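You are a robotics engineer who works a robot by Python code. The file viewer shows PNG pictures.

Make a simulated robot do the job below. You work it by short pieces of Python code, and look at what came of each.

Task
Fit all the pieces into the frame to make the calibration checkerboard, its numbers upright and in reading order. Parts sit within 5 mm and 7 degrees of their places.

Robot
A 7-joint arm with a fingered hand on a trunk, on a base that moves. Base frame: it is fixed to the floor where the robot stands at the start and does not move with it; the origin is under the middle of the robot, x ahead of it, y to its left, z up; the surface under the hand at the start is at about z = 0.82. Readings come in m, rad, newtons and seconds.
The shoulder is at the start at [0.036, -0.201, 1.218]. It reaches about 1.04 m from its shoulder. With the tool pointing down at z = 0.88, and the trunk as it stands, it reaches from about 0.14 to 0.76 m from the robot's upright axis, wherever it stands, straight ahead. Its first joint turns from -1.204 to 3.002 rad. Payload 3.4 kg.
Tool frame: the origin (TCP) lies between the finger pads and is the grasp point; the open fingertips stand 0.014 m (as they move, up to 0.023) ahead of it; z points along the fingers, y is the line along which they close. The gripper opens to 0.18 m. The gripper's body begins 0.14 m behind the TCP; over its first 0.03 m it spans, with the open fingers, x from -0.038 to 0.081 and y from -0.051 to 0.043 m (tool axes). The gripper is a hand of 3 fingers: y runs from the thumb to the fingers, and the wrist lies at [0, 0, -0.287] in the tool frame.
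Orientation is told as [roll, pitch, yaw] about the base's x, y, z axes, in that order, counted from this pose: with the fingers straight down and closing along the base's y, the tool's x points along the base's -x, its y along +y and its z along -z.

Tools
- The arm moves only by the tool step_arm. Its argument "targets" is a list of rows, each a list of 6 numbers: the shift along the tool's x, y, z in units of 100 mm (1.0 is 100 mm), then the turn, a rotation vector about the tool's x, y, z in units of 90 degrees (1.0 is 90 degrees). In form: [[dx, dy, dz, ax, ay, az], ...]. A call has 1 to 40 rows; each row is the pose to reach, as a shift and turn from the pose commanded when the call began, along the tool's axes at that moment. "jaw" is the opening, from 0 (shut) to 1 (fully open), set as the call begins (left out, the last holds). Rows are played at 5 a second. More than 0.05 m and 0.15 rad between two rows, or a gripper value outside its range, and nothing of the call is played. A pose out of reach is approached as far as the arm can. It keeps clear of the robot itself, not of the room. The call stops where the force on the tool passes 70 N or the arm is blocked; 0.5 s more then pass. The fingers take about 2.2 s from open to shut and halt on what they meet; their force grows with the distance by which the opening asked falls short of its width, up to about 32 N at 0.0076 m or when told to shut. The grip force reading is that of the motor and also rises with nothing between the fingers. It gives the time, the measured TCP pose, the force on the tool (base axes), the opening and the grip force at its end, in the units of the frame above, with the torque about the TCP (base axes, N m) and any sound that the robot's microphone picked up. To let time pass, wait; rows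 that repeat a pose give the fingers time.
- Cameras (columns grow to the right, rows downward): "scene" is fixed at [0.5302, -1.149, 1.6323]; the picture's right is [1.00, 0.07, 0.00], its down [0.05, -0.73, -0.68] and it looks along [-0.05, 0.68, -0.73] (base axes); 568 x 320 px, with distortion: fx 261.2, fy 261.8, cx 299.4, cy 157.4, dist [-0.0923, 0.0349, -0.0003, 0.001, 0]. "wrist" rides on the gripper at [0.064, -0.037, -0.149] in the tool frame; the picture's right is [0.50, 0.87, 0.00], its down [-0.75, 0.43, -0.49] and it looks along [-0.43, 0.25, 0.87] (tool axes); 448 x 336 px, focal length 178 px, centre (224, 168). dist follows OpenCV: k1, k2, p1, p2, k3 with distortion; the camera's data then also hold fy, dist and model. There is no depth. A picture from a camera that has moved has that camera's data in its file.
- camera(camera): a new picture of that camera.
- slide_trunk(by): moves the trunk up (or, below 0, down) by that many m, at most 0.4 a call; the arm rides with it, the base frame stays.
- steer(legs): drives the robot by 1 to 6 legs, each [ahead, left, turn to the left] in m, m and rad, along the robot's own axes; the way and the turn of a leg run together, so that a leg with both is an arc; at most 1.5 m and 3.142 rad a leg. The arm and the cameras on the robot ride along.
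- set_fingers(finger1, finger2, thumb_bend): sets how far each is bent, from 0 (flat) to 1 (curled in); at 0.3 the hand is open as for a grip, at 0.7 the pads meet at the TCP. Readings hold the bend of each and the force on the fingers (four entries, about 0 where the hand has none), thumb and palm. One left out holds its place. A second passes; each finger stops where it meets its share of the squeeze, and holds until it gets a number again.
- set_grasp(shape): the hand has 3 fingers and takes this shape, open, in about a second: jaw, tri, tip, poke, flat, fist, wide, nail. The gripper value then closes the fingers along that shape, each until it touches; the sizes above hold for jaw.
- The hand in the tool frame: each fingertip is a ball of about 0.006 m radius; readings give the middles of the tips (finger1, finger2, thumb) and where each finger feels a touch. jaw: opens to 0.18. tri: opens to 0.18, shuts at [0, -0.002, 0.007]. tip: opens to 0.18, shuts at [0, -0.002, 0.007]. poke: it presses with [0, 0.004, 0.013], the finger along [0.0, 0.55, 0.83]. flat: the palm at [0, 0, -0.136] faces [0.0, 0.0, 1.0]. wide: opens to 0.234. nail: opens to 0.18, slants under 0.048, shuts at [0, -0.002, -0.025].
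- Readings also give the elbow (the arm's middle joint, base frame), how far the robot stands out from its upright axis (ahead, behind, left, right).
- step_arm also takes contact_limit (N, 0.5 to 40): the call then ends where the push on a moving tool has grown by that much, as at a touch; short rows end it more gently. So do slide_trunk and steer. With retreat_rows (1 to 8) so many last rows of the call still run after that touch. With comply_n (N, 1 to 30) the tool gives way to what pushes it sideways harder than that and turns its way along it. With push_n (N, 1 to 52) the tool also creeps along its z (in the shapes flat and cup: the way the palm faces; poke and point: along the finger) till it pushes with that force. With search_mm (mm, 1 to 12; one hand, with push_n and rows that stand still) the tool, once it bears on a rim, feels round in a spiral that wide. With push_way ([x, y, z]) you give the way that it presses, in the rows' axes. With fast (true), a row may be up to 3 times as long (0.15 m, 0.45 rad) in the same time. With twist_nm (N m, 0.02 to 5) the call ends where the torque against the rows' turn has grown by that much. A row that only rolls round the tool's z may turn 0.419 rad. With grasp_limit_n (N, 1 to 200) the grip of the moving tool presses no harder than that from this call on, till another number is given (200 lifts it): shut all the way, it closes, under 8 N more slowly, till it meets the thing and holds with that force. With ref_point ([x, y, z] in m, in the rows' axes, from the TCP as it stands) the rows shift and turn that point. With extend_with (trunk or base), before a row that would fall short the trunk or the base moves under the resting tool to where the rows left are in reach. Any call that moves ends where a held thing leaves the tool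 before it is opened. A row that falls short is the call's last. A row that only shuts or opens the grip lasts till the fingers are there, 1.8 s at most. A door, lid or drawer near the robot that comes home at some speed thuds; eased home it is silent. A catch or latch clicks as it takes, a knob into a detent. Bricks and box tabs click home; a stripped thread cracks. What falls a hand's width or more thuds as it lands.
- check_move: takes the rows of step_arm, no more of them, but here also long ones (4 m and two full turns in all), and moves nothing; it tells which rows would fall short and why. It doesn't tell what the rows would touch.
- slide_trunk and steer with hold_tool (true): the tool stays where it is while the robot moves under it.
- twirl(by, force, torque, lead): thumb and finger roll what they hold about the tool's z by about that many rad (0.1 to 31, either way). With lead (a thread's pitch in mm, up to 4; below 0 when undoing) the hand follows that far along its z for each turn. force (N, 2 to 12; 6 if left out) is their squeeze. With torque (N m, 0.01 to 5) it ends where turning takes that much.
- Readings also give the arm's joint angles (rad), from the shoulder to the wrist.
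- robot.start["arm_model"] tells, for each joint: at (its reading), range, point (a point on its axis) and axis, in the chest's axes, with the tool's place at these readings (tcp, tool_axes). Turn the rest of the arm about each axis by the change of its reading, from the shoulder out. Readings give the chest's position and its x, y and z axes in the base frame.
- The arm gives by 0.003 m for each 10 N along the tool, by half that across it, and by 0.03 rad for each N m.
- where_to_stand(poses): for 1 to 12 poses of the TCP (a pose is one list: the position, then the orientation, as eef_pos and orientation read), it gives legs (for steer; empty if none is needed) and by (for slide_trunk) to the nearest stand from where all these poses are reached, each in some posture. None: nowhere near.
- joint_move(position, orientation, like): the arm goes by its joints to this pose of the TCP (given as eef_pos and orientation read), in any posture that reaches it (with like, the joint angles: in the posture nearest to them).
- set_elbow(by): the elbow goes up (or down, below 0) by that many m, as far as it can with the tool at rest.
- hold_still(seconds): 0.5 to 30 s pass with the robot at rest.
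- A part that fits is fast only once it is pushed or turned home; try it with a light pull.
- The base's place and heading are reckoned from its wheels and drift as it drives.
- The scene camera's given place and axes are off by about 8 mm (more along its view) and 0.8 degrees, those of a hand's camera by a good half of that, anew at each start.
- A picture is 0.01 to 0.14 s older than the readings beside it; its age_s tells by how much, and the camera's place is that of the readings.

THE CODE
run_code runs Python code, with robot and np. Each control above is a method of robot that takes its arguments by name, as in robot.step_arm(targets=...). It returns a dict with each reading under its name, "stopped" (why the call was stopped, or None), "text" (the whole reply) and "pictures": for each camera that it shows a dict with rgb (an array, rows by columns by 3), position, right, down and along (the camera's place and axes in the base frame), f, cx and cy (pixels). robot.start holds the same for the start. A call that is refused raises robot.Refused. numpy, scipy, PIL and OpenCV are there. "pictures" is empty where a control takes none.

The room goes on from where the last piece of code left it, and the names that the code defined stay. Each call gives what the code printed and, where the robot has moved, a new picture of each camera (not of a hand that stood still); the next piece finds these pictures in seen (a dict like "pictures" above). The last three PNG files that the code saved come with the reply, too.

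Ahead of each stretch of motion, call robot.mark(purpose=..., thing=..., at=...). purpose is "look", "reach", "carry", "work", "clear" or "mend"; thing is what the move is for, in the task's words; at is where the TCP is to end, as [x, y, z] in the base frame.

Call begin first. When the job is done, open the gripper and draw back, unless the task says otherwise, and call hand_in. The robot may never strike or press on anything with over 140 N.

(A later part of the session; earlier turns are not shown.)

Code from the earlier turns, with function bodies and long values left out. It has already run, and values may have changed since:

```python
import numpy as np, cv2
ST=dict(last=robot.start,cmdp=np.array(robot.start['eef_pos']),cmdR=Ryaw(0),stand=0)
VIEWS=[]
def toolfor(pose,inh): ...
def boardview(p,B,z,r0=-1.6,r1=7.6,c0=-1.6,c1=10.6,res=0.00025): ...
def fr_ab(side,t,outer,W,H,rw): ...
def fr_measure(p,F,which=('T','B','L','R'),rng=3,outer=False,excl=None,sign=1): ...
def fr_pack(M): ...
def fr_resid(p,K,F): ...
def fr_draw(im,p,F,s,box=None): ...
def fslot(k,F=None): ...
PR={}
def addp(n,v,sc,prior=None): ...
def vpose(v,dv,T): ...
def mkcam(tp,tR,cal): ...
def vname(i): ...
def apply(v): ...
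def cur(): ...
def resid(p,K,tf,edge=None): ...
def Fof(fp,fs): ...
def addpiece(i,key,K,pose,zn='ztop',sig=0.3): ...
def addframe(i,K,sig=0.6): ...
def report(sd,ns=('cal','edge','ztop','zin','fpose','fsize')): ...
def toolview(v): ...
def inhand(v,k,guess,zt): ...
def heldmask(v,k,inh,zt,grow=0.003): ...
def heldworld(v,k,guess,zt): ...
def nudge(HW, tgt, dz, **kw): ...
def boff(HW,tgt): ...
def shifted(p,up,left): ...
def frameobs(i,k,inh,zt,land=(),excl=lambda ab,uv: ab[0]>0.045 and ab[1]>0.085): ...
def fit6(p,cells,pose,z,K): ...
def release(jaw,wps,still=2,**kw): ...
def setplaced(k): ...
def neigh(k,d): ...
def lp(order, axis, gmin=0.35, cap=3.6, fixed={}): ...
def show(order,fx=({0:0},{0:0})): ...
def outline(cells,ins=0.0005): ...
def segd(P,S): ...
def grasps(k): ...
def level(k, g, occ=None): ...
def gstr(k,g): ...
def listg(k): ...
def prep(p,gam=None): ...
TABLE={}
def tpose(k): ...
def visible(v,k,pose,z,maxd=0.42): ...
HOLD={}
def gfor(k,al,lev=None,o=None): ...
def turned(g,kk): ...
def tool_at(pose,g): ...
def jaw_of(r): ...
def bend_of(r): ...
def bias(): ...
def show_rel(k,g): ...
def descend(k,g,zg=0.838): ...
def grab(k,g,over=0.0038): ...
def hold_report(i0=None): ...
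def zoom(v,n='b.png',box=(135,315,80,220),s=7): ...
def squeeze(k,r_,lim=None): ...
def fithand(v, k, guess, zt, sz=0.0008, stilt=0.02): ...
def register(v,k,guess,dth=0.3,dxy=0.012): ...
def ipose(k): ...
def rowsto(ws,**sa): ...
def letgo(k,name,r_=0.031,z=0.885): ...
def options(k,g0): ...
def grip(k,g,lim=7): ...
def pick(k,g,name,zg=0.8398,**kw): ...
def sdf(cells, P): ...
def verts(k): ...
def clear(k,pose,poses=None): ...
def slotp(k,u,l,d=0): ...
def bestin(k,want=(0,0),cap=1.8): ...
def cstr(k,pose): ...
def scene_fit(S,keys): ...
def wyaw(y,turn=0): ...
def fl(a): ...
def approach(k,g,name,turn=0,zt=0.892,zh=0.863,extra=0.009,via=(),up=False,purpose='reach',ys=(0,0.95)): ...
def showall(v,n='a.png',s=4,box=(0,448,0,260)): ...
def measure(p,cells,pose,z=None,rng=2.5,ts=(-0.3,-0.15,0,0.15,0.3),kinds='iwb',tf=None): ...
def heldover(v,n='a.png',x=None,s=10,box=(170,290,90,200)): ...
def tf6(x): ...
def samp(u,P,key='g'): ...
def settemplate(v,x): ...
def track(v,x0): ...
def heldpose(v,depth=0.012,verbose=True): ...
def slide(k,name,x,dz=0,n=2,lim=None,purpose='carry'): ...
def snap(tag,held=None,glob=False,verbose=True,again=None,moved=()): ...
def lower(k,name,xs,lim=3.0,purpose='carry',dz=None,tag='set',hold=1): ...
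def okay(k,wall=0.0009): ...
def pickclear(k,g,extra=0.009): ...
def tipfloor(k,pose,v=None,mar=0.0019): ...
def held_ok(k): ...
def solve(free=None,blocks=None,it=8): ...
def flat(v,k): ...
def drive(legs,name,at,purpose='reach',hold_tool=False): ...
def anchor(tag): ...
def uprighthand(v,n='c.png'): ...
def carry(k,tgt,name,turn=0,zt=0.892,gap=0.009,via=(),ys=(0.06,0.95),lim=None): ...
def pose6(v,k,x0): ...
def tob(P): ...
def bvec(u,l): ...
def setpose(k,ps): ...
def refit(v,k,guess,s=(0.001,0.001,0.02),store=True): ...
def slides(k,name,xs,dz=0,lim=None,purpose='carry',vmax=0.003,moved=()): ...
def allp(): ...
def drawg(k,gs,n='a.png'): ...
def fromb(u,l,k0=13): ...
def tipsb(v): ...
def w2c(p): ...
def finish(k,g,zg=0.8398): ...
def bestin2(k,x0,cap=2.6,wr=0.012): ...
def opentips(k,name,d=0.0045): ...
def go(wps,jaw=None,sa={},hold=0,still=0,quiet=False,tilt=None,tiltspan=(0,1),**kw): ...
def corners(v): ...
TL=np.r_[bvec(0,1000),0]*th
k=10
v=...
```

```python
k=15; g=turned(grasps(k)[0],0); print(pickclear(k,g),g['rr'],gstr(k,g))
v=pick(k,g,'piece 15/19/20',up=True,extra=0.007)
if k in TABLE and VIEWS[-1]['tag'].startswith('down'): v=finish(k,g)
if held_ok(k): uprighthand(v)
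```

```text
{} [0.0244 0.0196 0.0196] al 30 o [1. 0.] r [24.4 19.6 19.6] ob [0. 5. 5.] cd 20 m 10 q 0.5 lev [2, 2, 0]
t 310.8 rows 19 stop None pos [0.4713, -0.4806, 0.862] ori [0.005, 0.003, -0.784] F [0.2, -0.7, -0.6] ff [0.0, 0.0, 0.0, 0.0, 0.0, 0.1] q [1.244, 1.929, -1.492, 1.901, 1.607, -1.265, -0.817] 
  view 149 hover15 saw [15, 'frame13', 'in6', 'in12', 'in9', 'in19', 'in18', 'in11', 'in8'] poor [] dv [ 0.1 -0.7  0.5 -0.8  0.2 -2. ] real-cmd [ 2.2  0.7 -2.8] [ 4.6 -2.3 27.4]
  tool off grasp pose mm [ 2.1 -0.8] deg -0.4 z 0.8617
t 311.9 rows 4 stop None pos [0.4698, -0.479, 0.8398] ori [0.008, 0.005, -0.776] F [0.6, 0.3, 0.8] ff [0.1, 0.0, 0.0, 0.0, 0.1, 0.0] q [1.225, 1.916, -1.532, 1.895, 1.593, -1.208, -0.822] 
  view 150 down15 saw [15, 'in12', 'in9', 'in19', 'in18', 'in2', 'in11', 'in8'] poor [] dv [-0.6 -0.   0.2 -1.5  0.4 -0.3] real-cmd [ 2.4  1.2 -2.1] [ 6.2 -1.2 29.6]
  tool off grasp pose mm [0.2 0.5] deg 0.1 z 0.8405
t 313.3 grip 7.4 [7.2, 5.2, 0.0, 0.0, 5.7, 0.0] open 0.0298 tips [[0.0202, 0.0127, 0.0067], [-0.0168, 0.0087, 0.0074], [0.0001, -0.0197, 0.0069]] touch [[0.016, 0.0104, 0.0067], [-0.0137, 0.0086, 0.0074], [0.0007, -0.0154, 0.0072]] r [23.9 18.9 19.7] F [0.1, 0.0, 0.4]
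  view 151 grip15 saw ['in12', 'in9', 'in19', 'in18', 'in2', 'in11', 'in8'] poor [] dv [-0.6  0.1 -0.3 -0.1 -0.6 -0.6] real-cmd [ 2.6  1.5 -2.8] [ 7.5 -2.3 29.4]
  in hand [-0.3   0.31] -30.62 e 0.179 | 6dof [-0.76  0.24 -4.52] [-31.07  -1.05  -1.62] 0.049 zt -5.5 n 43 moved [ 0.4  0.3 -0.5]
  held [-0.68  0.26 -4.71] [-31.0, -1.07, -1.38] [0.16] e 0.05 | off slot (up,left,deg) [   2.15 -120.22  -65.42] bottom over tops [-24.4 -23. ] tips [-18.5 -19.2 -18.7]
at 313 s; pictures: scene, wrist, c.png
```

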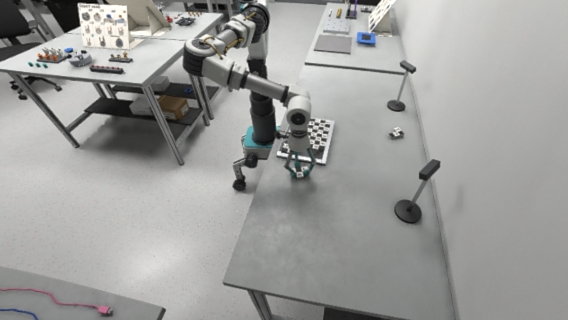

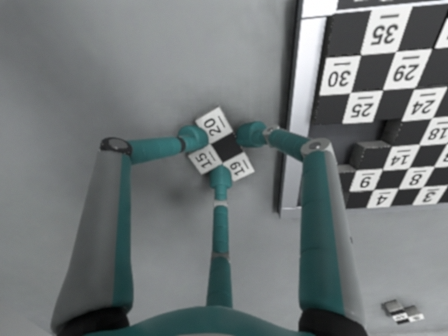

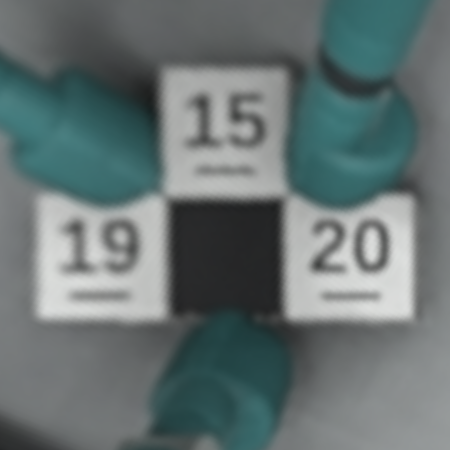

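```python
t=toolfor(slotp(k,-3.0+2.0,-4.0,0),HOLD['inh']); c=ST['cmdp']; x_,y_=w2c(t[:2]); zh=PR['zin'][0]+0.0105+0.015-HOLD['zt']+0.001
robot.mark(purpose='carry',thing='piece 15/19/20',at=fl([x_,y_,0.859]))
r=go([(c[0],c[1],0.892),(x_,y_,0.892),(x_,y_,zh,wyaw(t[2]))],blend=0.035,yawspan=(0.1,0.95),tilt=TL,tiltspan=(0.3,0.9))
v=snap('carry15',held=k); heldpose(v); print(cstr(k,HOLD['HW'])); corners(v); allp(); showall(v,s=7,box=(110,330,40,230))
x_,tr,e=fithand(v,k,HOLD['inh'],HOLD['zt']); print(np.round(x_[[0,1,3]]*1000,2),np.round(np.degrees(x_[[2,4,5]]),2),tr,e)
```

```text
t 316.3 rows 13 stop None pos [0.4872, -0.3642, 0.8737] ori [0.068, 0.101, 0.369] F [0.7, 0.7, 0.0] ff [7.6, 5.2, 0.0, 0.0, 5.8, 0.0] q [1.215, 1.848, -1.4, 2.14, 1.597, -1.431, -1.644] 
  view 152 carry15 saw ['frame12', 'inone', 'in0', 'in1', 'in6', 'in14', 'in12', 'in19', 'in16', 'in3', 'in17', 'in5', 'in2', 'in8', 'in10'] poor [('in9', 0.34)] dv [ 0.4 -0.4 -0.1 -1.   0.1  0.1] real-cmd [-0.4  1.7 -1.9] [ 27.  117.9  28.9]
  held [-1.11  0.6  -4.3 ] [-29.36, -0.34, -1.56]  e 0.12 | off slot (up,left,deg) [-2.03 -4.03  1.68] bottom over tops [ 7.7 13.3] tips [14.6 15.6 15.9]
{'R': -3.18, 19: -2.16, 18: -2.2, 11: 4.84, 8: 4.48, 10: 2.15}
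   corner [ 31 -12] off [-2.2 -3.2] z 8.0
   corner [  6 -12] off [-2.  -3.9] z 10.5
   corner [31 12] off [-2.9 -3.2] z 7.7
   corner [-18  37] off [-3.3 -4.6] z 12.4
   corner [ 6 12] off [-2.7 -3.9] z 10.3
   corner [ 6 37] off [-3.5 -3.9] z 10.0
   corner [-18  12] off [-2.6 -4.6] z 12.7
   corner [-18 -12] off [-1.9 -4.6] z 13.0
   corner [  6 -37] off [-1.3 -3.9] z 10.8
   corner [-18 -37] off [-1.1 -4.6] z 13.3
{0: (0.9, -0.1, 0.0), 1: (1.5, 0.3, -0.4), 6: (1.5, -0.1, 0.2), 14: (1.0, -0.4, 0.2), 12: (0.9, 0.5, 0.0), 9: (-0.3, -0.5, -0.6), 19: (0.2, -0.6, -1.0), 16: (1.6, 0.5, -0.0), 13: (0.2, 0.5, 0.3), 3: (1.4, 1.2, -1.7), 17: (1.9, 1.4, 0.0), 5: (0.6, 2.0, 0.2), 4: (0.4, 1.2, -0.5), 18: (0.1, -1.1, -0.7), 2: (0.8, 0.1, 0.2), 11: (1.3, 0.1, 0.7), 8: (1.9, -1.0, 0.8), 10: (-0.2, -0.0, -0.8)}
[-0.96  0.7  -4.83] [-29.59  -1.47  -1.05] [-0.28] 0.09916282356369235
at 316 s; pictures: scene, wrist, a.png
```

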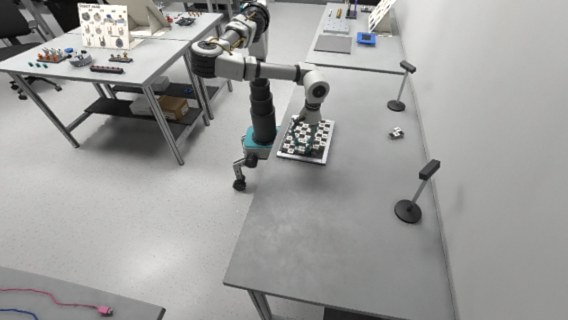

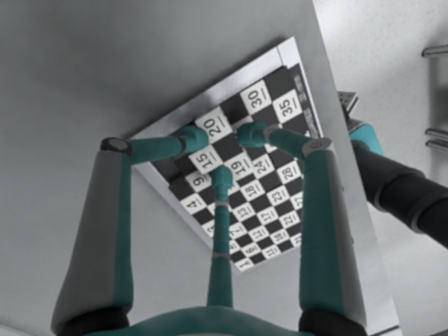

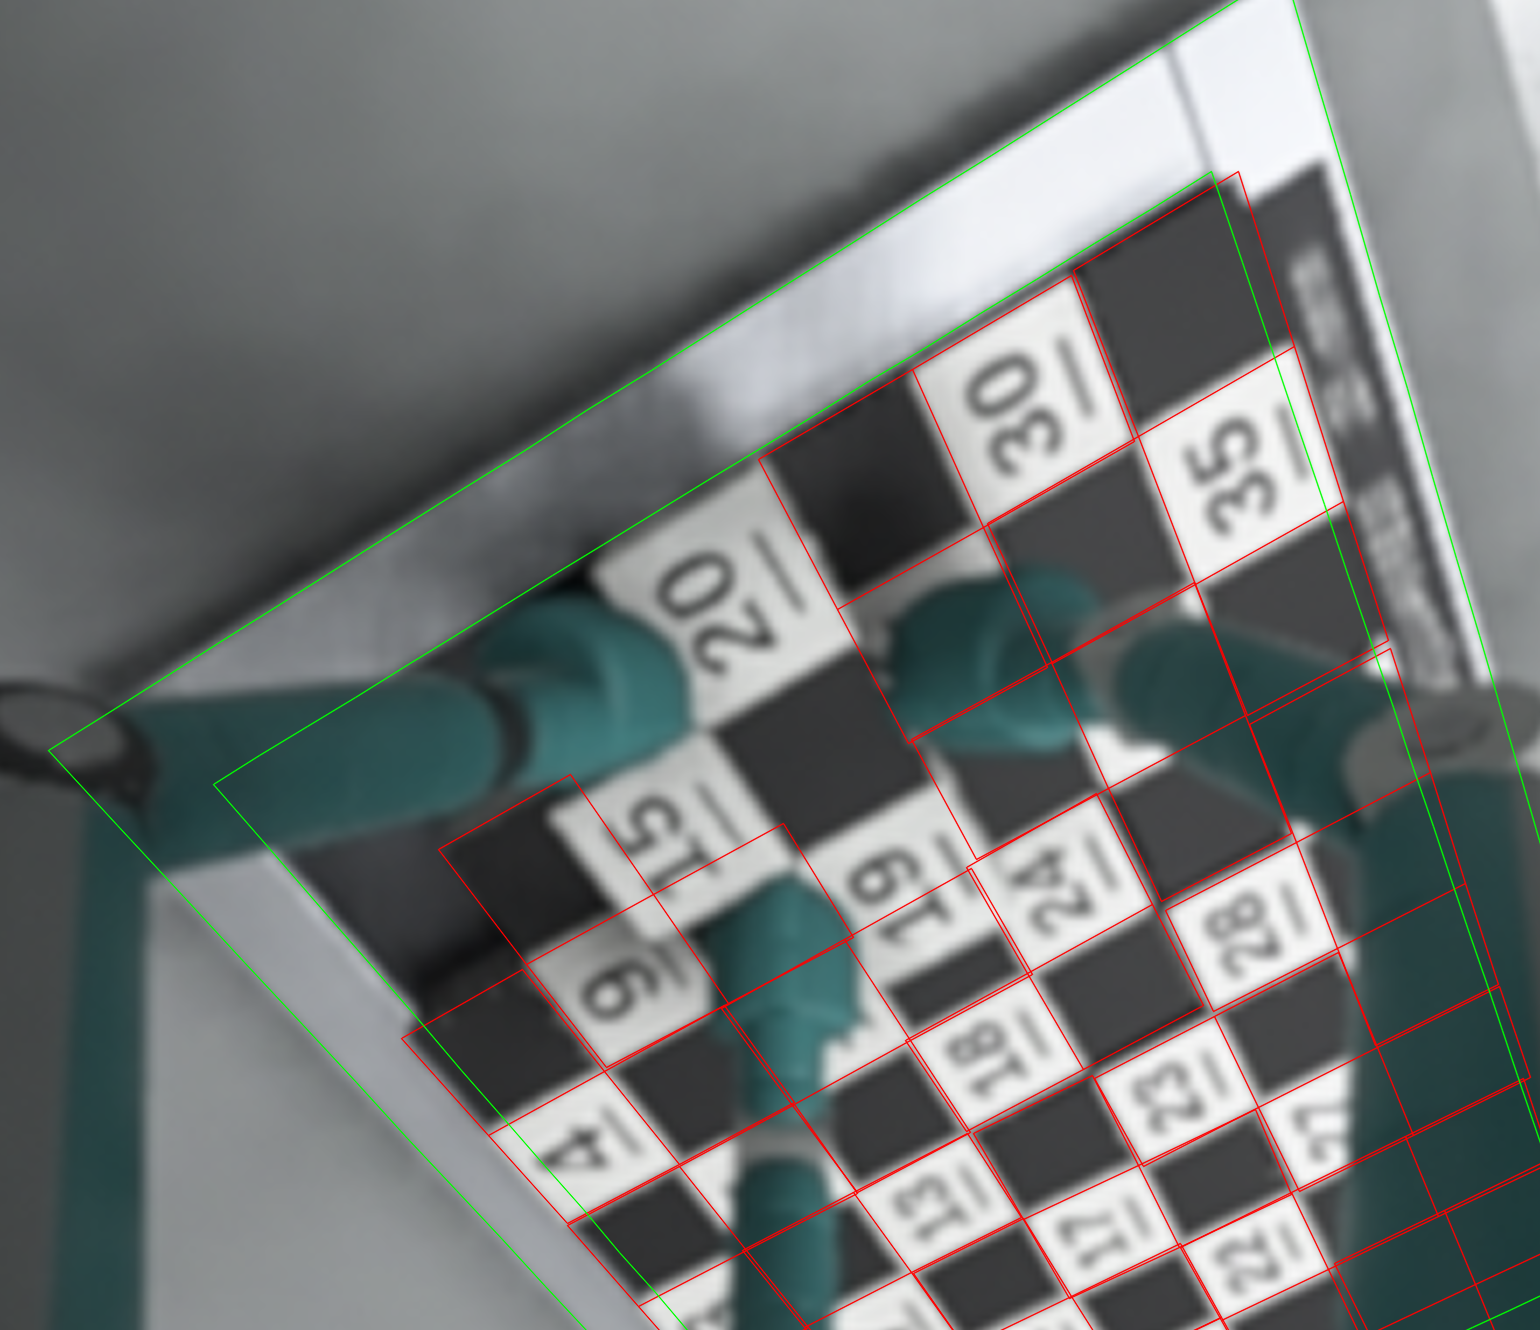

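```python
HW=HOLD['HW']; dz=-0.0107
ws=[nudge(HW,slotp(k,-2.4,-3.8,-0.3),-0.004),nudge(HW,slotp(k,-2.4,-3.8,-0.3),dz),nudge(HW,slotp(k,2.0,-3.3,-0.3),dz)]; ws=[w[:3] for w in ws[:-1]]+[ws[-1]]
robot.mark(purpose='carry',thing='piece 15/19/20',at=fl(ws[-1][:3]))
r=go(ws,vmax=0.003,blend=0.001,sa=dict(contact_limit=3),yawspan=(0,0.3))
v=snap('tuck15',held=k); heldpose(v); refit(v,10,(1.0,0,0),s=(0.0015,0.001,0.03)); print(cstr(k,HOLD['HW'])); corners(v); allp(); showall(v,s=7,box=(110,330,40,230))
```

```text
t 318.1 rows 8 stop None pos [0.491, -0.3643, 0.8636] ori [0.064, 0.103, 0.333] F [-0.7, 0.2, -0.4] ff [7.7, 5.2, 0.0, 0.0, 5.7, 0.0] q [1.264, 1.827, -1.475, 2.126, 1.571, -1.421, -1.604] 
  view 153 tuck15 saw ['frame9', 'inone', 'in0', 'in1', 'in6', 'in14', 'in9', 'in19', 'in16', 'in3', 'in2', 'in8', 'in10'] poor [('in11', 0.05)] dv [ 0.3 -0.4 -0.6 -0.8  0.6 -0.7] real-cmd [-2.   2.1 -2.2] [ 26.9 118.7  27.8]
   now 9 [-0.42 -0.42  0.74]
  held [-0.97  0.88 -4.26] [-29.6, -0.21, -2.05]  e 0.13 | off slot (up,left,deg) [ 0.39 -3.02 -0.57] bottom over tops [-3.3  2.8] tips [4.3 4.4 5. ]
refit 10 [-0.25 -0.18 -0.46] n 15 e 0.05 sd [0.14 0.18 0.8 ]
{'R': -1.71, 19: 0.85, 18: 1.64, 11: 3.57, 8: 2.86, 10: 0.13}
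   corner [ 31 -12] off [-0.2 -3.4] z -2.7
   corner [  6 -12] off [-0.  -3.1] z -0.2
   corner [31 12] off [ 0.  -3.4] z -3.3
   corner [-18  37] off [ 0.5 -2.9] z 1.0
   corner [ 6 12] off [ 0.2 -3.2] z -0.8
   corner [ 6 37] off [ 0.4 -3.2] z -1.4
   corner [-18  12] off [ 0.3 -2.9] z 1.6
   corner [-18 -12] off [ 0.1 -2.9] z 2.2
   corner [  6 -37] off [-0.3 -3.1] z 0.4
   corner [-18 -37] off [-0.1 -2.9] z 2.8
{0: (0.9, -0.1, 0.0), 1: (1.5, 0.3, -0.4), 6: (1.5, -0.1, 0.2), 14: (1.0, -0.4, 0.2), 12: (0.9, 0.5, 0.0), 9: (-0.4, -0.4, 0.7), 19: (0.2, -0.6, -1.0), 16: (1.6, 0.5, -0.0), 13: (0.2, 0.5, 0.3), 3: (1.4, 1.2, -1.7), 17: (1.9, 1.4, 0.0), 5: (0.6, 2.0, 0.2), 4: (0.4, 1.2, -0.5), 18: (0.1, -1.1, -0.7), 2: (0.8, 0.1, 0.2), 11: (1.3, 0.1, 0.7), 8: (1.9, -1.0, 0.8), 10: (-0.2, -0.2, -0.5)}
at 318 s; pictures: scene, wrist, a.png
```

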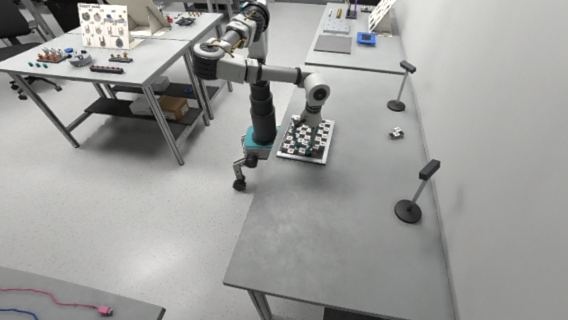

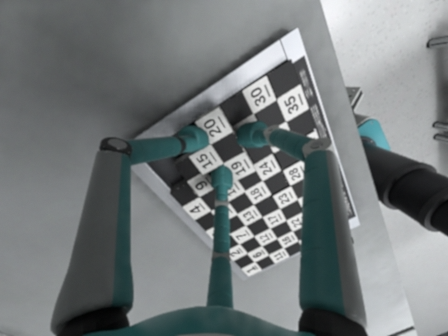

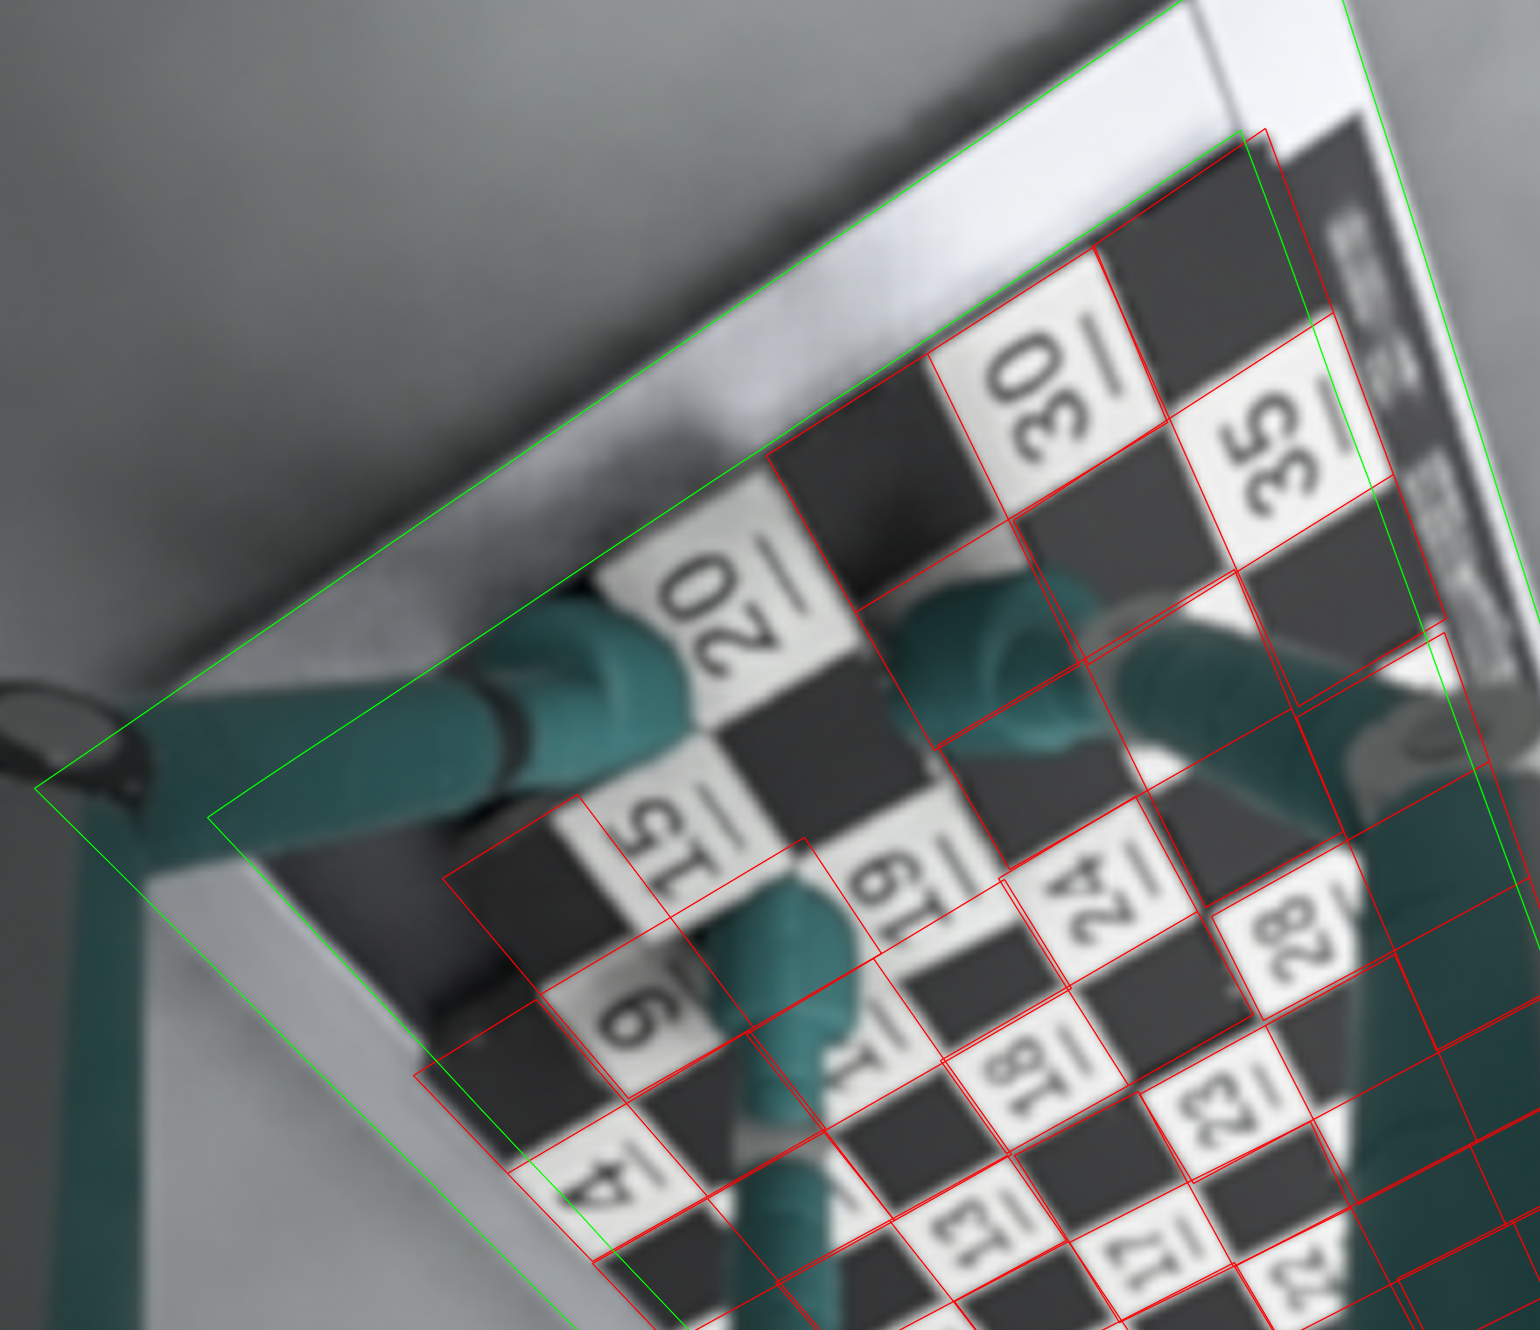

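```python
c=ST['cmdp'].copy(); d1=bvec(1.4,0); d2=bvec(1.4-2.6,0.3); z=c[2]-0.0024
robot.mark(purpose='carry',thing='piece 15/19/20',at=fl([c[0]+d2[0],c[1]+d2[1],z]))
r=go([(c[0]+d1[0],c[1]+d1[1],c[2]),(c[0]+d1[0],c[1]+d1[1],z),(c[0]+d2[0],c[1]+d2[1],z,0.0)],nmin=8,blend=0.0005,sa=dict(contact_limit=3),tilt=np.zeros(3),tiltspan=(0.55,1))
v=snap('set15',held=k); heldpose(v); refit(v,10,(0.6,0,0),s=(0.0015,0.001,0.03)); print(cstr(k,HOLD['HW'])); corners(v); allp(); zoom(v)
```

```text
t 320.2 rows 8 stop None pos [0.4917, -0.3631, 0.8615] ori [0.008, -0.002, 0.33] F [-0.5, -0.8, 0.1] ff [7.8, 5.4, 0.0, 0.1, 5.0, 0.0] q [1.257, 1.913, -1.513, 2.21, 1.497, -1.269, -1.593] 
  view 154 set15 saw ['frame10', 'inone', 'in0', 'in1', 'in6', 'in14', 'in9', 'in19', 'in16', 'in3', 'in2', 'in8', 'in10'] poor [('in11', 0.03)] dv [-0.2 -0.6 -0.8 -0.4  0.1 -0. ] real-cmd [-0.4  2.1 -2.3] [ 8.1 -0.8 28.4]
   now 9 [-0.39 -0.59 -1.03]
   now 10 [ 1.45 -0.01 -0.05]
  held [-1.23  1.06 -4.37] [-28.77, 0.14, -1.32]  e 0.11 | off slot (up,left,deg) [ 2.26 -2.28  0.18] bottom over tops [-3.4 -2.2] tips [1.8 1.9 1.2]
refit 10 [ 1.44 -0.01 -0.07] n 13 e 0.06 sd [0.15 0.22 0.86]
{'R': -0.97, 19: 2.54, 18: 3.02, 11: 3.06, 8: 2.51, 10: 0.12}
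   corner [ 31 -12] off [ 2.3 -2.2] z -2.3
   corner [  6 -12] off [ 2.3 -2.3] z -2.5
   corner [31 12] off [ 2.2 -2.2] z -2.7
   corner [-18  37] off [ 2.2 -2.4] z -3.4
   corner [ 6 12] off [ 2.2 -2.3] z -2.9
   corner [ 6 37] off [ 2.2 -2.3] z -3.2
   corner [-18  12] off [ 2.2 -2.4] z -3.1
   corner [-18 -12] off [ 2.3 -2.4] z -2.7
   corner [  6 -37] off [ 2.4 -2.3] z -2.2
   corner [-18 -37] off [ 2.4 -2.4] z -2.4
{0: (0.9, -0.1, 0.0), 1: (1.5, 0.3, -0.4), 6: (1.5, -0.1, 0.2), 14: (1.0, -0.4, 0.2), 12: (0.9, 0.5, 0.0), 9: (-0.4, -0.6, -1.0), 19: (0.2, -0.6, -1.0), 16: (1.6, 0.5, -0.0), 13: (0.2, 0.5, 0.3), 3: (1.4, 1.2, -1.7), 17: (1.9, 1.4, 0.0), 5: (0.6, 2.0, 0.2), 4: (0.4, 1.2, -0.5), 18: (0.1, -1.1, -0.7), 2: (0.8, 0.1, 0.2), 11: (1.3, 0.1, 0.7), 8: (1.9, -1.0, 0.8), 10: (1.4, -0.0, -0.1)}
at 320 s; pictures: scene, wrist, b.png
```

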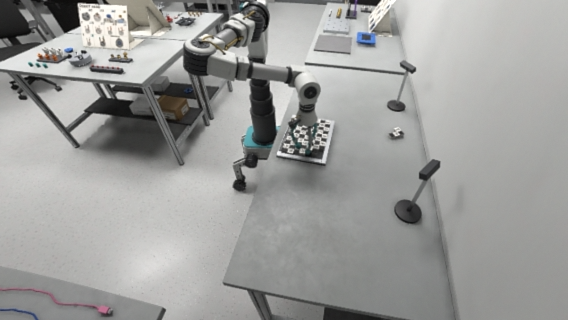

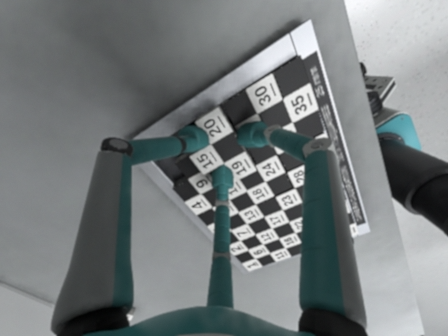

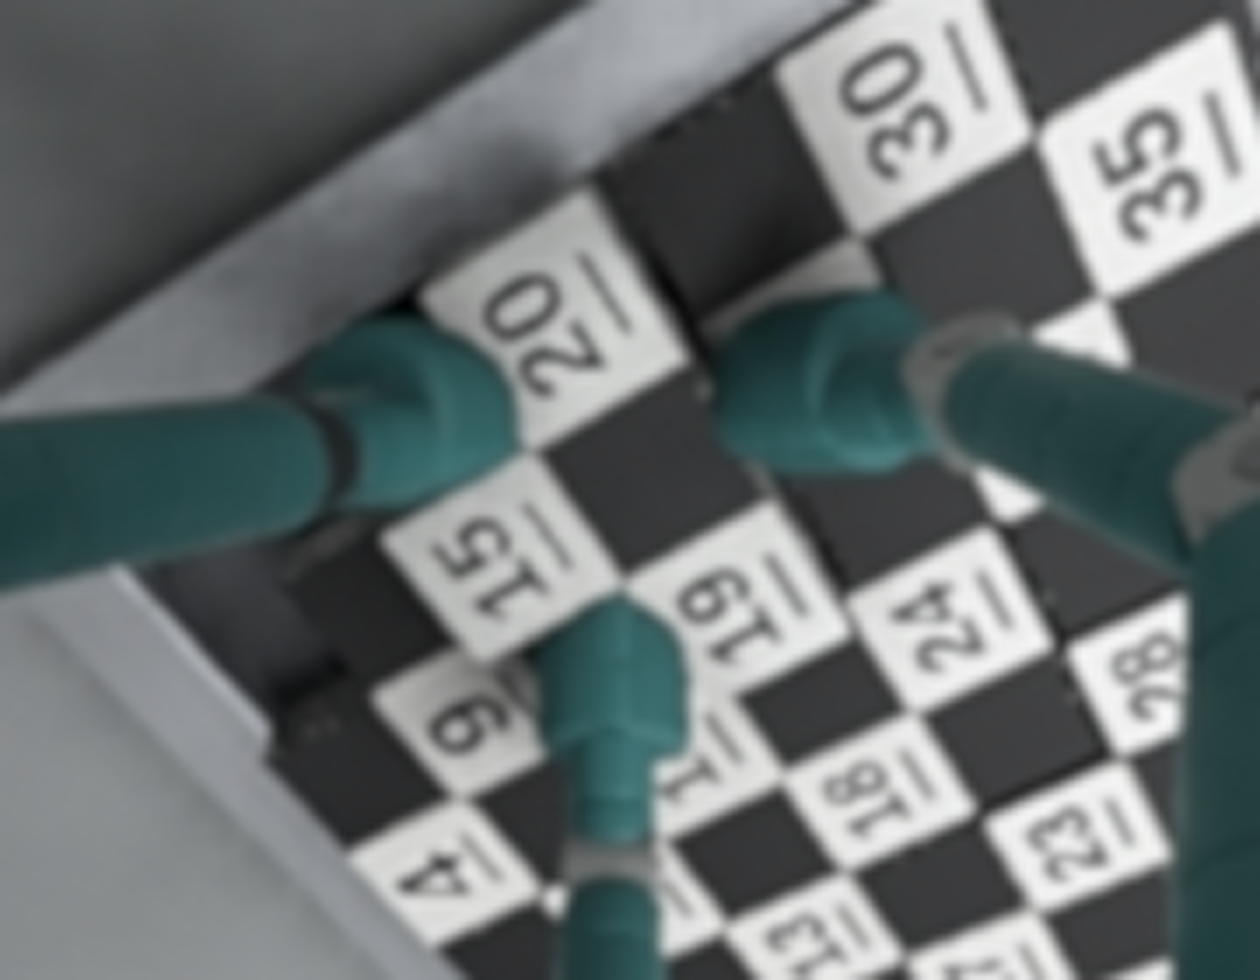

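```python
v=slides(k,'piece 15/19/20',[(1.7,1.8,0)],dz=0.0,lim=3.0,vmax=0.002); refit(v,10,(1.4,0.7,0),s=(0.0015,0.001,0.03)); corners(v); allp()
```

```text
t 321.3 rows 4 stop None pos [0.4912, -0.3602, 0.8607] ori [0.008, -0.003, 0.33] F [0.5, -0.1, -1.0] ff [7.6, 5.6, 0.0, 0.0, 5.1, 0.0] q [1.255, 1.915, -1.513, 2.22, 1.494, -1.267, -1.585] 
  view 155 slide15 saw ['frame20', 'inone', 'in0', 'in1', 'in6', 'in14', 'in9', 'in19', 'in16', 'in3', 'in2', 'in8', 'in10'] poor [] dv [-0.1 -0.1  0.5  0.6 -1.1 -0.1] real-cmd [-1.1  1.7 -2.1] [ 8.7 -2.7 32.1]
   now 8 [ 1.66 -0.08  0.54]
  held [-1.04  1.   -4.44] [-29.44, 0.18, -1.44]  e 0.11 | off slot (up,left,deg) [ 1.27  1.29 -0.46] bottom over tops [-3.4 -2.1] tips [1.9 2.  1.3]
  gaps {'R': 2.61, 19: 1.67, 18: 2.41, 11: -0.46, 8: 0.62, 10: 0.26}
refit 10 [ 1.35  0.41 -0.2 ] n 13 e 0.06 sd [0.15 0.19 0.83]
   corner [ 31 -12] off [1.2 1. ] z -2.2
   corner [  6 -12] off [1.2 1.2] z -2.5
   corner [31 12] off [1.4 1. ] z -2.6
   corner [-18  37] off [1.6 1.4] z -3.4
   corner [ 6 12] off [1.4 1.2] z -2.8
   corner [ 6 37] off [1.6 1.2] z -3.2
   corner [-18  12] off [1.4 1.4] z -3.1
   corner [-18 -12] off [1.2 1.4] z -2.7
   corner [  6 -37] off [1.  1.2] z -2.1
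   corner [-18 -37] off [1.  1.4] z -2.4
{0: (0.9, -0.1, 0.0), 1: (1.5, 0.3, -0.4), 6: (1.5, -0.1, 0.2), 14: (1.0, -0.4, 0.2), 12: (0.9, 0.5, 0.0), 9: (-0.4, -0.6, -1.0), 19: (0.2, -0.6, -1.0), 16: (1.6, 0.5, -0.0), 13: (0.2, 0.5, 0.3), 3: (1.4, 1.2, -1.7), 17: (1.9, 1.4, 0.0), 5: (0.6, 2.0, 0.2), 4: (0.4, 1.2, -0.5), 18: (0.1, -1.1, -0.7), 2: (0.8, 0.1, 0.2), 11: (1.3, 0.1, 0.7), 8: (1.7, -0.1, 0.5), 10: (1.4, 0.4, -0.2)}
at 321 s; pictures: scene, wrist
```

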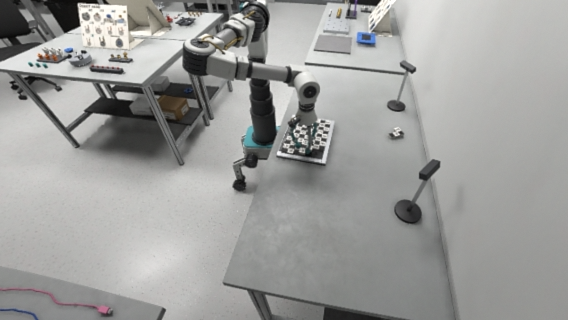

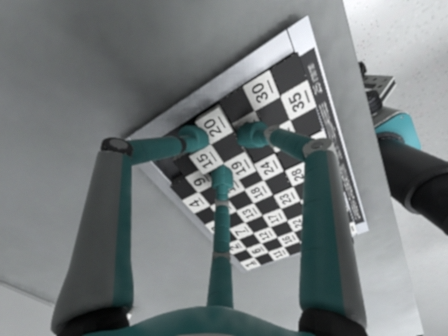

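```python
if okay(k,wall=0.002): v=opentips(k,'piece 15/19/20'); print(flat(v,k)); allp(); showall(v,s=7,box=(110,330,40,230))
listg(7); options(7,grasps(7)[0]); print(tpose(7))
```

```text
t 322.5 opened [23.4 20.  18.6] [29.6 27.1 24.2] [0.0, 0.0, 0.1, 0.1, 0.0, 0.1] None 
  view 156 after15 saw ['inone', 'in0', 'in1', 'in6', 'in14', 'in9', 'in19', 'in16', 'in3', 'in2', 'in8', 'in10', 'in15'] poor [('in11', 0.01)] dv [-0.2  0.   0.3  0.7 -0.9 -0.3] real-cmd [-1.1  1.9 -2.2] [ 8.9 -2.6 31.6]
   now 8 [ 1.34  0.23 -0.09]
   now 15 [ 0.41  0.84 -0.88]
  before [ 1.27  1.29 -0.46] after [ 0.41  0.84 -0.88] {'R': 2.12, 19: 0.89, 18: 1.73, 11: -0.38, 8: 0.69, 10: 1.1}
flat 15: dz -0.3 tilt [0.3 0. ] e 0.07/0.05 n 47
{0: (0.9, -0.1, 0.0), 1: (1.5, 0.3, -0.3), 6: (1.5, -0.1, 0.2), 14: (1.0, -0.4, 0.2), 12: (0.9, 0.5, 0.0), 9: (-0.4, -0.6, -1.0), 19: (0.2, -0.6, -1.0), 16: (1.6, 0.5, -0.0), 13: (0.2, 0.5, 0.3), 3: (1.4, 1.2, -1.7), 17: (1.9, 1.4, 0.0), 5: (0.6, 2.0, 0.2), 4: (0.4, 1.2, -0.5), 18: (0.1, -1.1, -0.7), 2: (0.8, 0.1, 0.2), 11: (1.3, 0.1, 0.7), 8: (1.3, 0.2, -0.1), 10: (1.3, 0.6, -0.4), 15: (0.4, 0.8, -0.9)}
7 al 105 o [15. -3.] r [20.8 19.6 21.6] ob [15.  5. 15.] cd 21 m -4 q 3.1 lev [1, 2, 1]
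7 al 90 o [11. -6.] r [20.  19.2 24.8] ob [30.  5.  0.] cd 12 m -1 q 4.7 lev [1, 2, 1]
7 al 0 o [18.  1.] r [19.6 20.4 24.4] ob [ 5. 30.  0.] cd 13 m -6 q 5.2 lev [2, 1, 1]
7 al 30 o [-22.  -6.] r [26.4 19.2 20. ] ob [ 0. 30. 30.] cd 12 m -12 q 9.6 lev [2, 2, 1]
 kk -1 pick yaw 9 place yaw -24 turn1 -9 turn2 -33
 kk 0 pick yaw 129 place yaw 96 turn1 111 turn2 -33
 kk 1 pick yaw -111 place yaw -144 turn1 -129 turn2 -33
[ 0.91074281 -0.2051356   0.4127311 ]
at 322 s; pictures: scene, wrist, a.png
```

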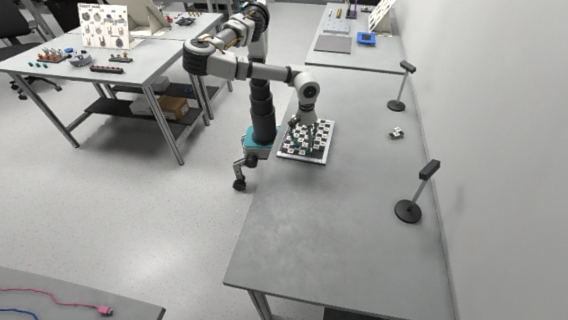

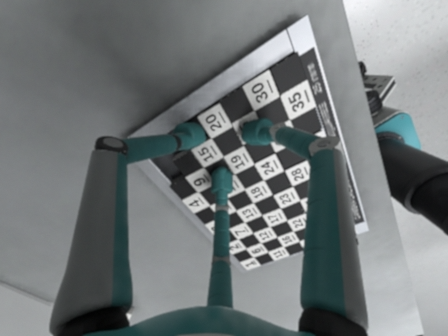

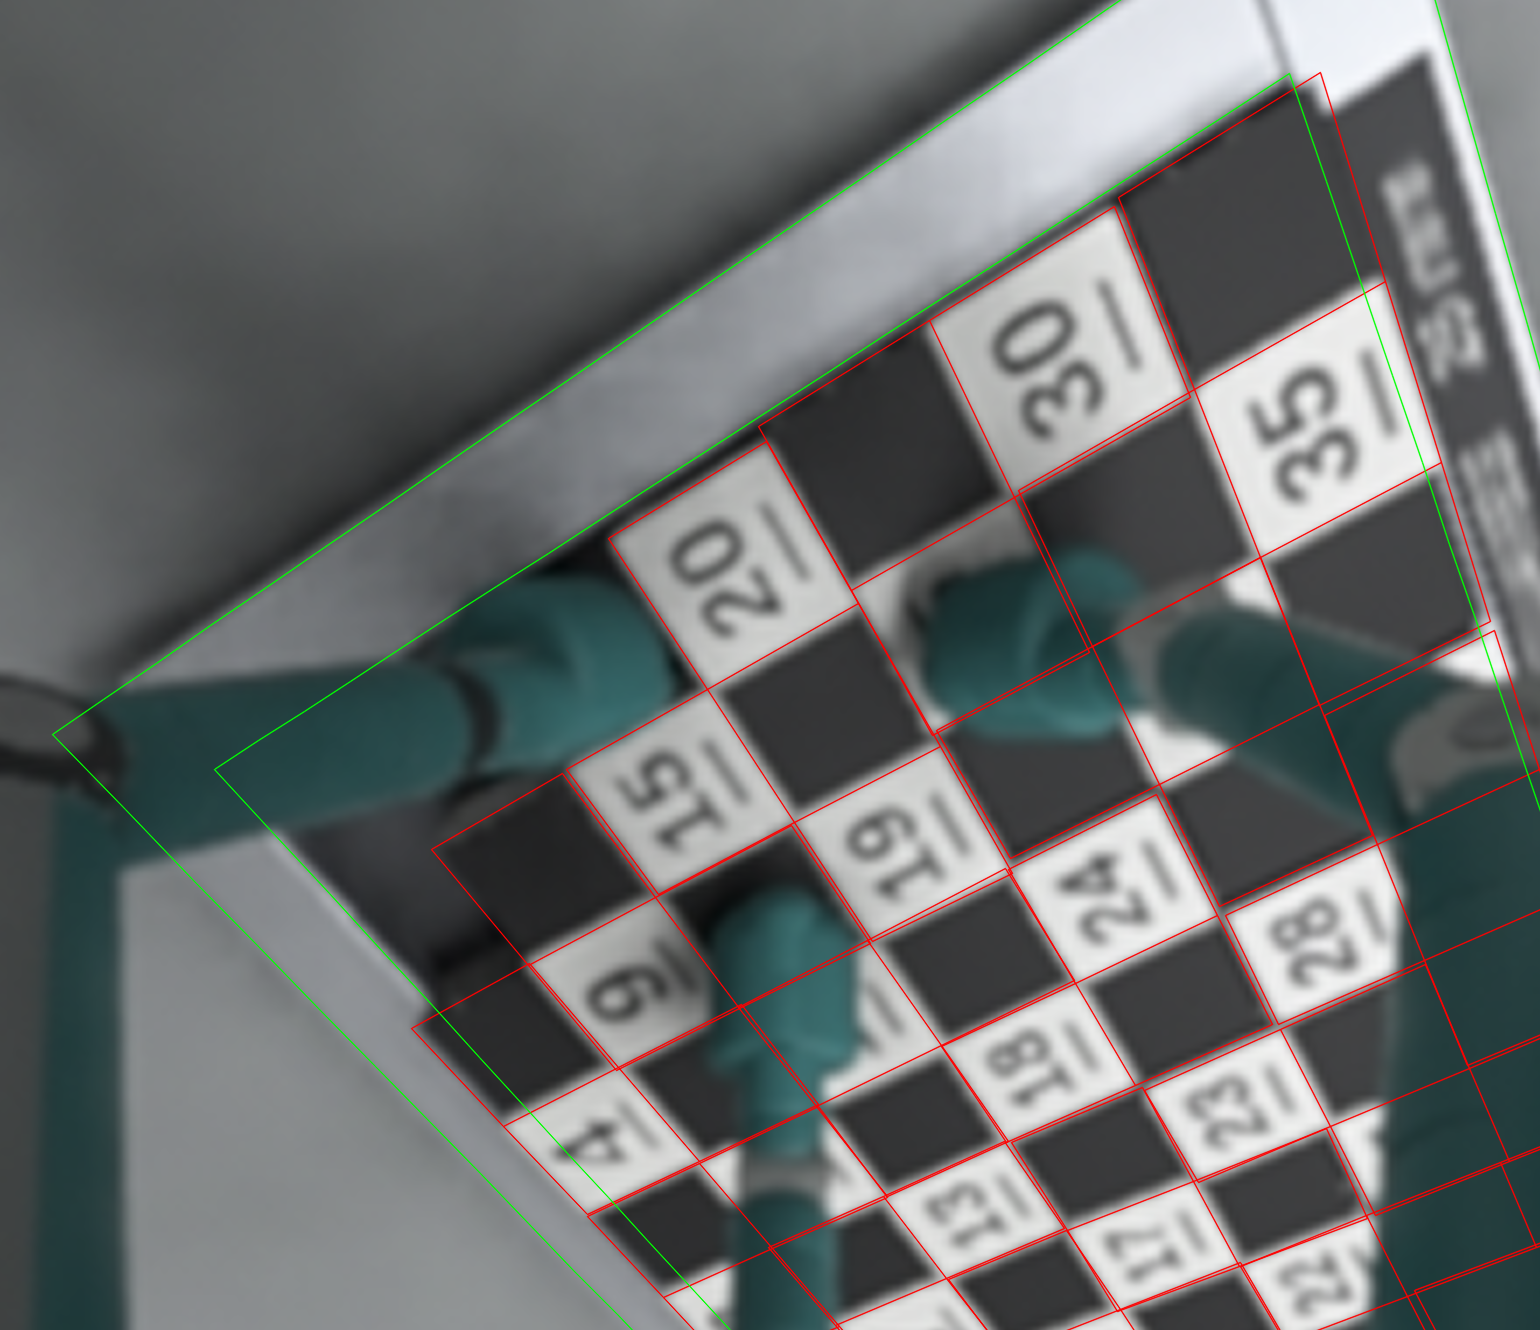

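```python
k=7; g=turned(grasps(k)[0],-1); print(pickclear(k,g),g['rr'],gstr(k,g))
v=pick(k,g,'piece 5/10',up=True)
if k in TABLE and VIEWS[-1]['tag'].startswith('down'): v=finish(k,g)
if held_ok(k): uprighthand(v)
```

```text
{} [0.0196 0.0216 0.0208] al 105 o [15. -3.] r [20.8 19.6 21.6] ob [15.  5. 15.] cd 21 m -4 q 3.1 lev [1, 2, 1]
t 326.4 rows 14 stop None pos [0.9267, -0.2113, 0.8629] ori [0.002, -0.001, 0.137] F [-0.2, -0.1, -0.8] ff [0.0, 0.0, 0.0, 0.0, 0.0, 0.0] q [1.431, 0.639, -1.354, 0.904, 1.384, -1.553, -1.463] 
  view 157 hover7 saw [7] poor [] dv [-0.2 -0.5  0.2  0.1  0.1  1.1] real-cmd [-5.2 15.  -2. ] [ 2.6 -2.6 34.6]
  tool off grasp pose mm [-2.1  2.7] deg 0.2 z 0.8633
t 327.6 rows 4 stop None pos [0.9293, -0.2147, 0.8415] ori [0.003, -0.001, 0.126] F [0.1, 0.0, 0.4] ff [0.1, 0.1, 0.0, 0.0, 0.0, 0.0] q [1.407, 0.613, -1.353, 0.845, 1.377, -1.52, -1.484] 
  view 158 down7 saw [7] poor [] dv [-0.3 -0.1 -0.2  0.1  0.1  0.9] real-cmd [-5.4 15.1 -0.2] [ 3.8 -0.7 28.7]
  tool off grasp pose mm [-0.2  0.1] deg -0.3 z 0.8416
off
  view 159 down7b saw [7] poor [] dv [-0.3 -0.1 -0.2  0.1  0.1  0.9] real-cmd [-5.4 15.1 -0.2] [ 3.8 -0.7 28.6]
t 328.3 rows 2 stop None pos [0.9288, -0.2148, 0.8392] ori [0.003, -0.001, 0.126] F [0.3, 0.7, 0.0] ff [0.0, 0.1, 0.1, 0.0, 0.0, 0.1] q [1.403, 0.611, -1.353, 0.841, 1.375, -1.518, -1.487] 
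  view 160 down7c saw [7] poor [] dv [-0.5 -0.5  0.   0.2 -0.   0.5] real-cmd [-5.6 14.3 -0.5] [ 3.8 -0.9 27.6]
  tool off grasp pose mm [-0.3 -0.8] deg -0.4 z 0.8394
t 329.5 grip 7.0 [6.0, 5.0, 0.0, 0.0, 5.9, 0.0] open 0.0285 tips [[0.0181, 0.0112, 0.007], [-0.017, 0.0105, 0.0068], [-0.0001, -0.0177, 0.0077]] touch [[0.0147, 0.0097, 0.0071], [-0.0132, 0.0093, 0.0067], [0.0017, -0.0135, 0.007]] r [21.3 20.  17.7] F [1.1, -1.5, -0.3]
  view 161 grip7 saw [] poor [] dv [0. 0. 0. 0. 0. 0.] real-cmd [-5.  14.7 -0.7] [ 3.5 -1.  27.1]
  in hand [-16.61   0.28] 16.9 e 0.14 | 6dof [-16.82   0.22  -3.79] [16.79 -1.8  -2.09] 0.097 zt -4.5 n 41 moved [-1.7  0.6  1.5]
  held [-16.54   0.36  -4.63] [16.98, -0.89, -0.67] [ 0.28 -0.7 ] e 0.21 | off slot (up,left,deg) [343.7  233.41  34.31] bottom over tops [-24.9 -23.5] tips [-19.3 -19.1 -20. ]
at 330 s; pictures: scene, wrist, c.png
```

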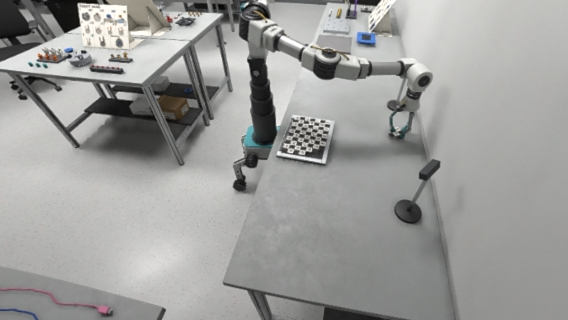

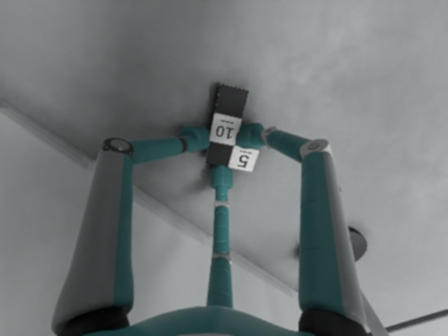

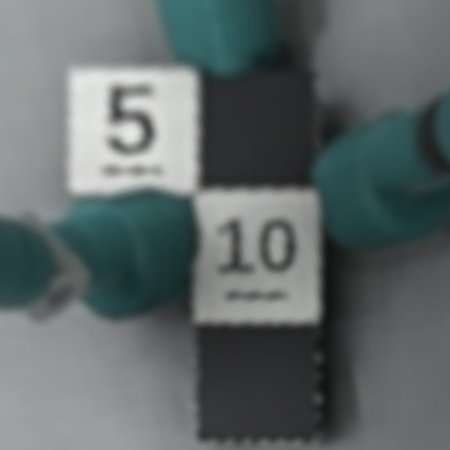

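```python
print(cstr(k,slotp(k,4.0,-3.5,0)))
v=carry(k,slotp(k,4.2,-3.5,0),'piece 5/10',gap=0.008); corners(v); showall(v,s=7,box=(110,330,40,230)); allp()
x_,tr,e=fithand(v,k,HOLD['inh'],HOLD['zt']); print(np.round(x_[[0,1,3]]*1000,2),np.round(np.degrees(x_[[2,4,5]]),2),tr,e)
```

```text
{'T': -2.68, 'R': -2.13, 2: 4.62, 10: 3.73, 15: 4.85}
t 333.5 rows 14 stop None pos [0.5533, -0.3962, 0.8721] ori [0.006, 0.004, -0.463] F [-0.9, 0.3, -1.0] ff [7.0, 5.0, 0.0, 0.0, 6.1, 0.1] q [1.194, 1.772, -1.367, 2.002, 1.557, -1.34, -0.867] 
  view 162 carry7 saw ['inone', 'in0', 'in1', 'in14', 'in19', 'in3', 'in5', 'in18', 'in11', 'in8', 'in15'] poor [] dv [-0.3 -0.3 -0.2 -0.5 -0.7 -2.1] real-cmd [-0.9  5.2 -0.7] [ 6.9 -0.2 34.2]
   now 11 [ 1.19  0.76 -0.44]
  held [-16.41  -0.16  -4.62] [17.41, -0.22, 0.44]  e 0.12 | off slot (up,left,deg) [ 3.55 -1.59  0.84] bottom over tops [7.7 8.7] tips [13.2 14.4 12.2]
  gaps {'T': -2.5, 'R': -0.85, 2: 2.38, 10: 2.81, 15: 3.27} [[0.0175, 0.0093, 0.0067], [-0.0179, 0.0102, 0.0055], [-0.0001, -0.0177, 0.0077]]
   corner [ 7 31] off [ 3.1 -1.5] z 8.6
   corner [31  6] off [ 3.5 -1.1] z 8.4
   corner [31 31] off [ 3.1 -1.1] z 8.7
   corner [ 31 -18] off [ 3.8 -1.1] z 8.1
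   corner [  6 -18] off [ 3.8 -1.5] z 8.0
   corner [-19 -18] off [ 3.8 -1.8] z 7.8
   corner [7 6] off [ 3.5 -1.5] z 8.3
   corner [-43   6] off [ 3.5 -2.2] z 8.0
   corner [-43 -18] off [ 3.8 -2.2] z 7.7
   corner [-19   6] off [ 3.5 -1.8] z 8.2
{0: (0.9, -0.1, 0.0), 1: (1.5, 0.3, -0.3), 6: (1.5, -0.1, 0.2), 14: (1.0, -0.4, 0.2), 12: (0.9, 0.5, 0.0), 9: (-0.4, -0.6, -1.0), 19: (0.2, -0.6, -1.0), 16: (1.6, 0.5, -0.0), 13: (0.2, 0.5, 0.3), 3: (1.4, 1.2, -1.7), 17: (1.9, 1.4, 0.0), 5: (0.6, 2.0, 0.2), 4: (0.4, 1.2, -0.5), 18: (0.1, -1.1, -0.7), 2: (0.8, 0.1, 0.2), 11: (1.2, 0.8, -0.4), 8: (1.3, 0.3, -0.0), 10: (1.3, 0.6, -0.4), 15: (0.4, 0.8, -0.9)}
[-16.59  -0.3   -4.04] [17.38 -0.51 -0.33] [0.15 0.56] 0.16915886227930677
at 334 s; pictures: scene, wrist, a.png
```

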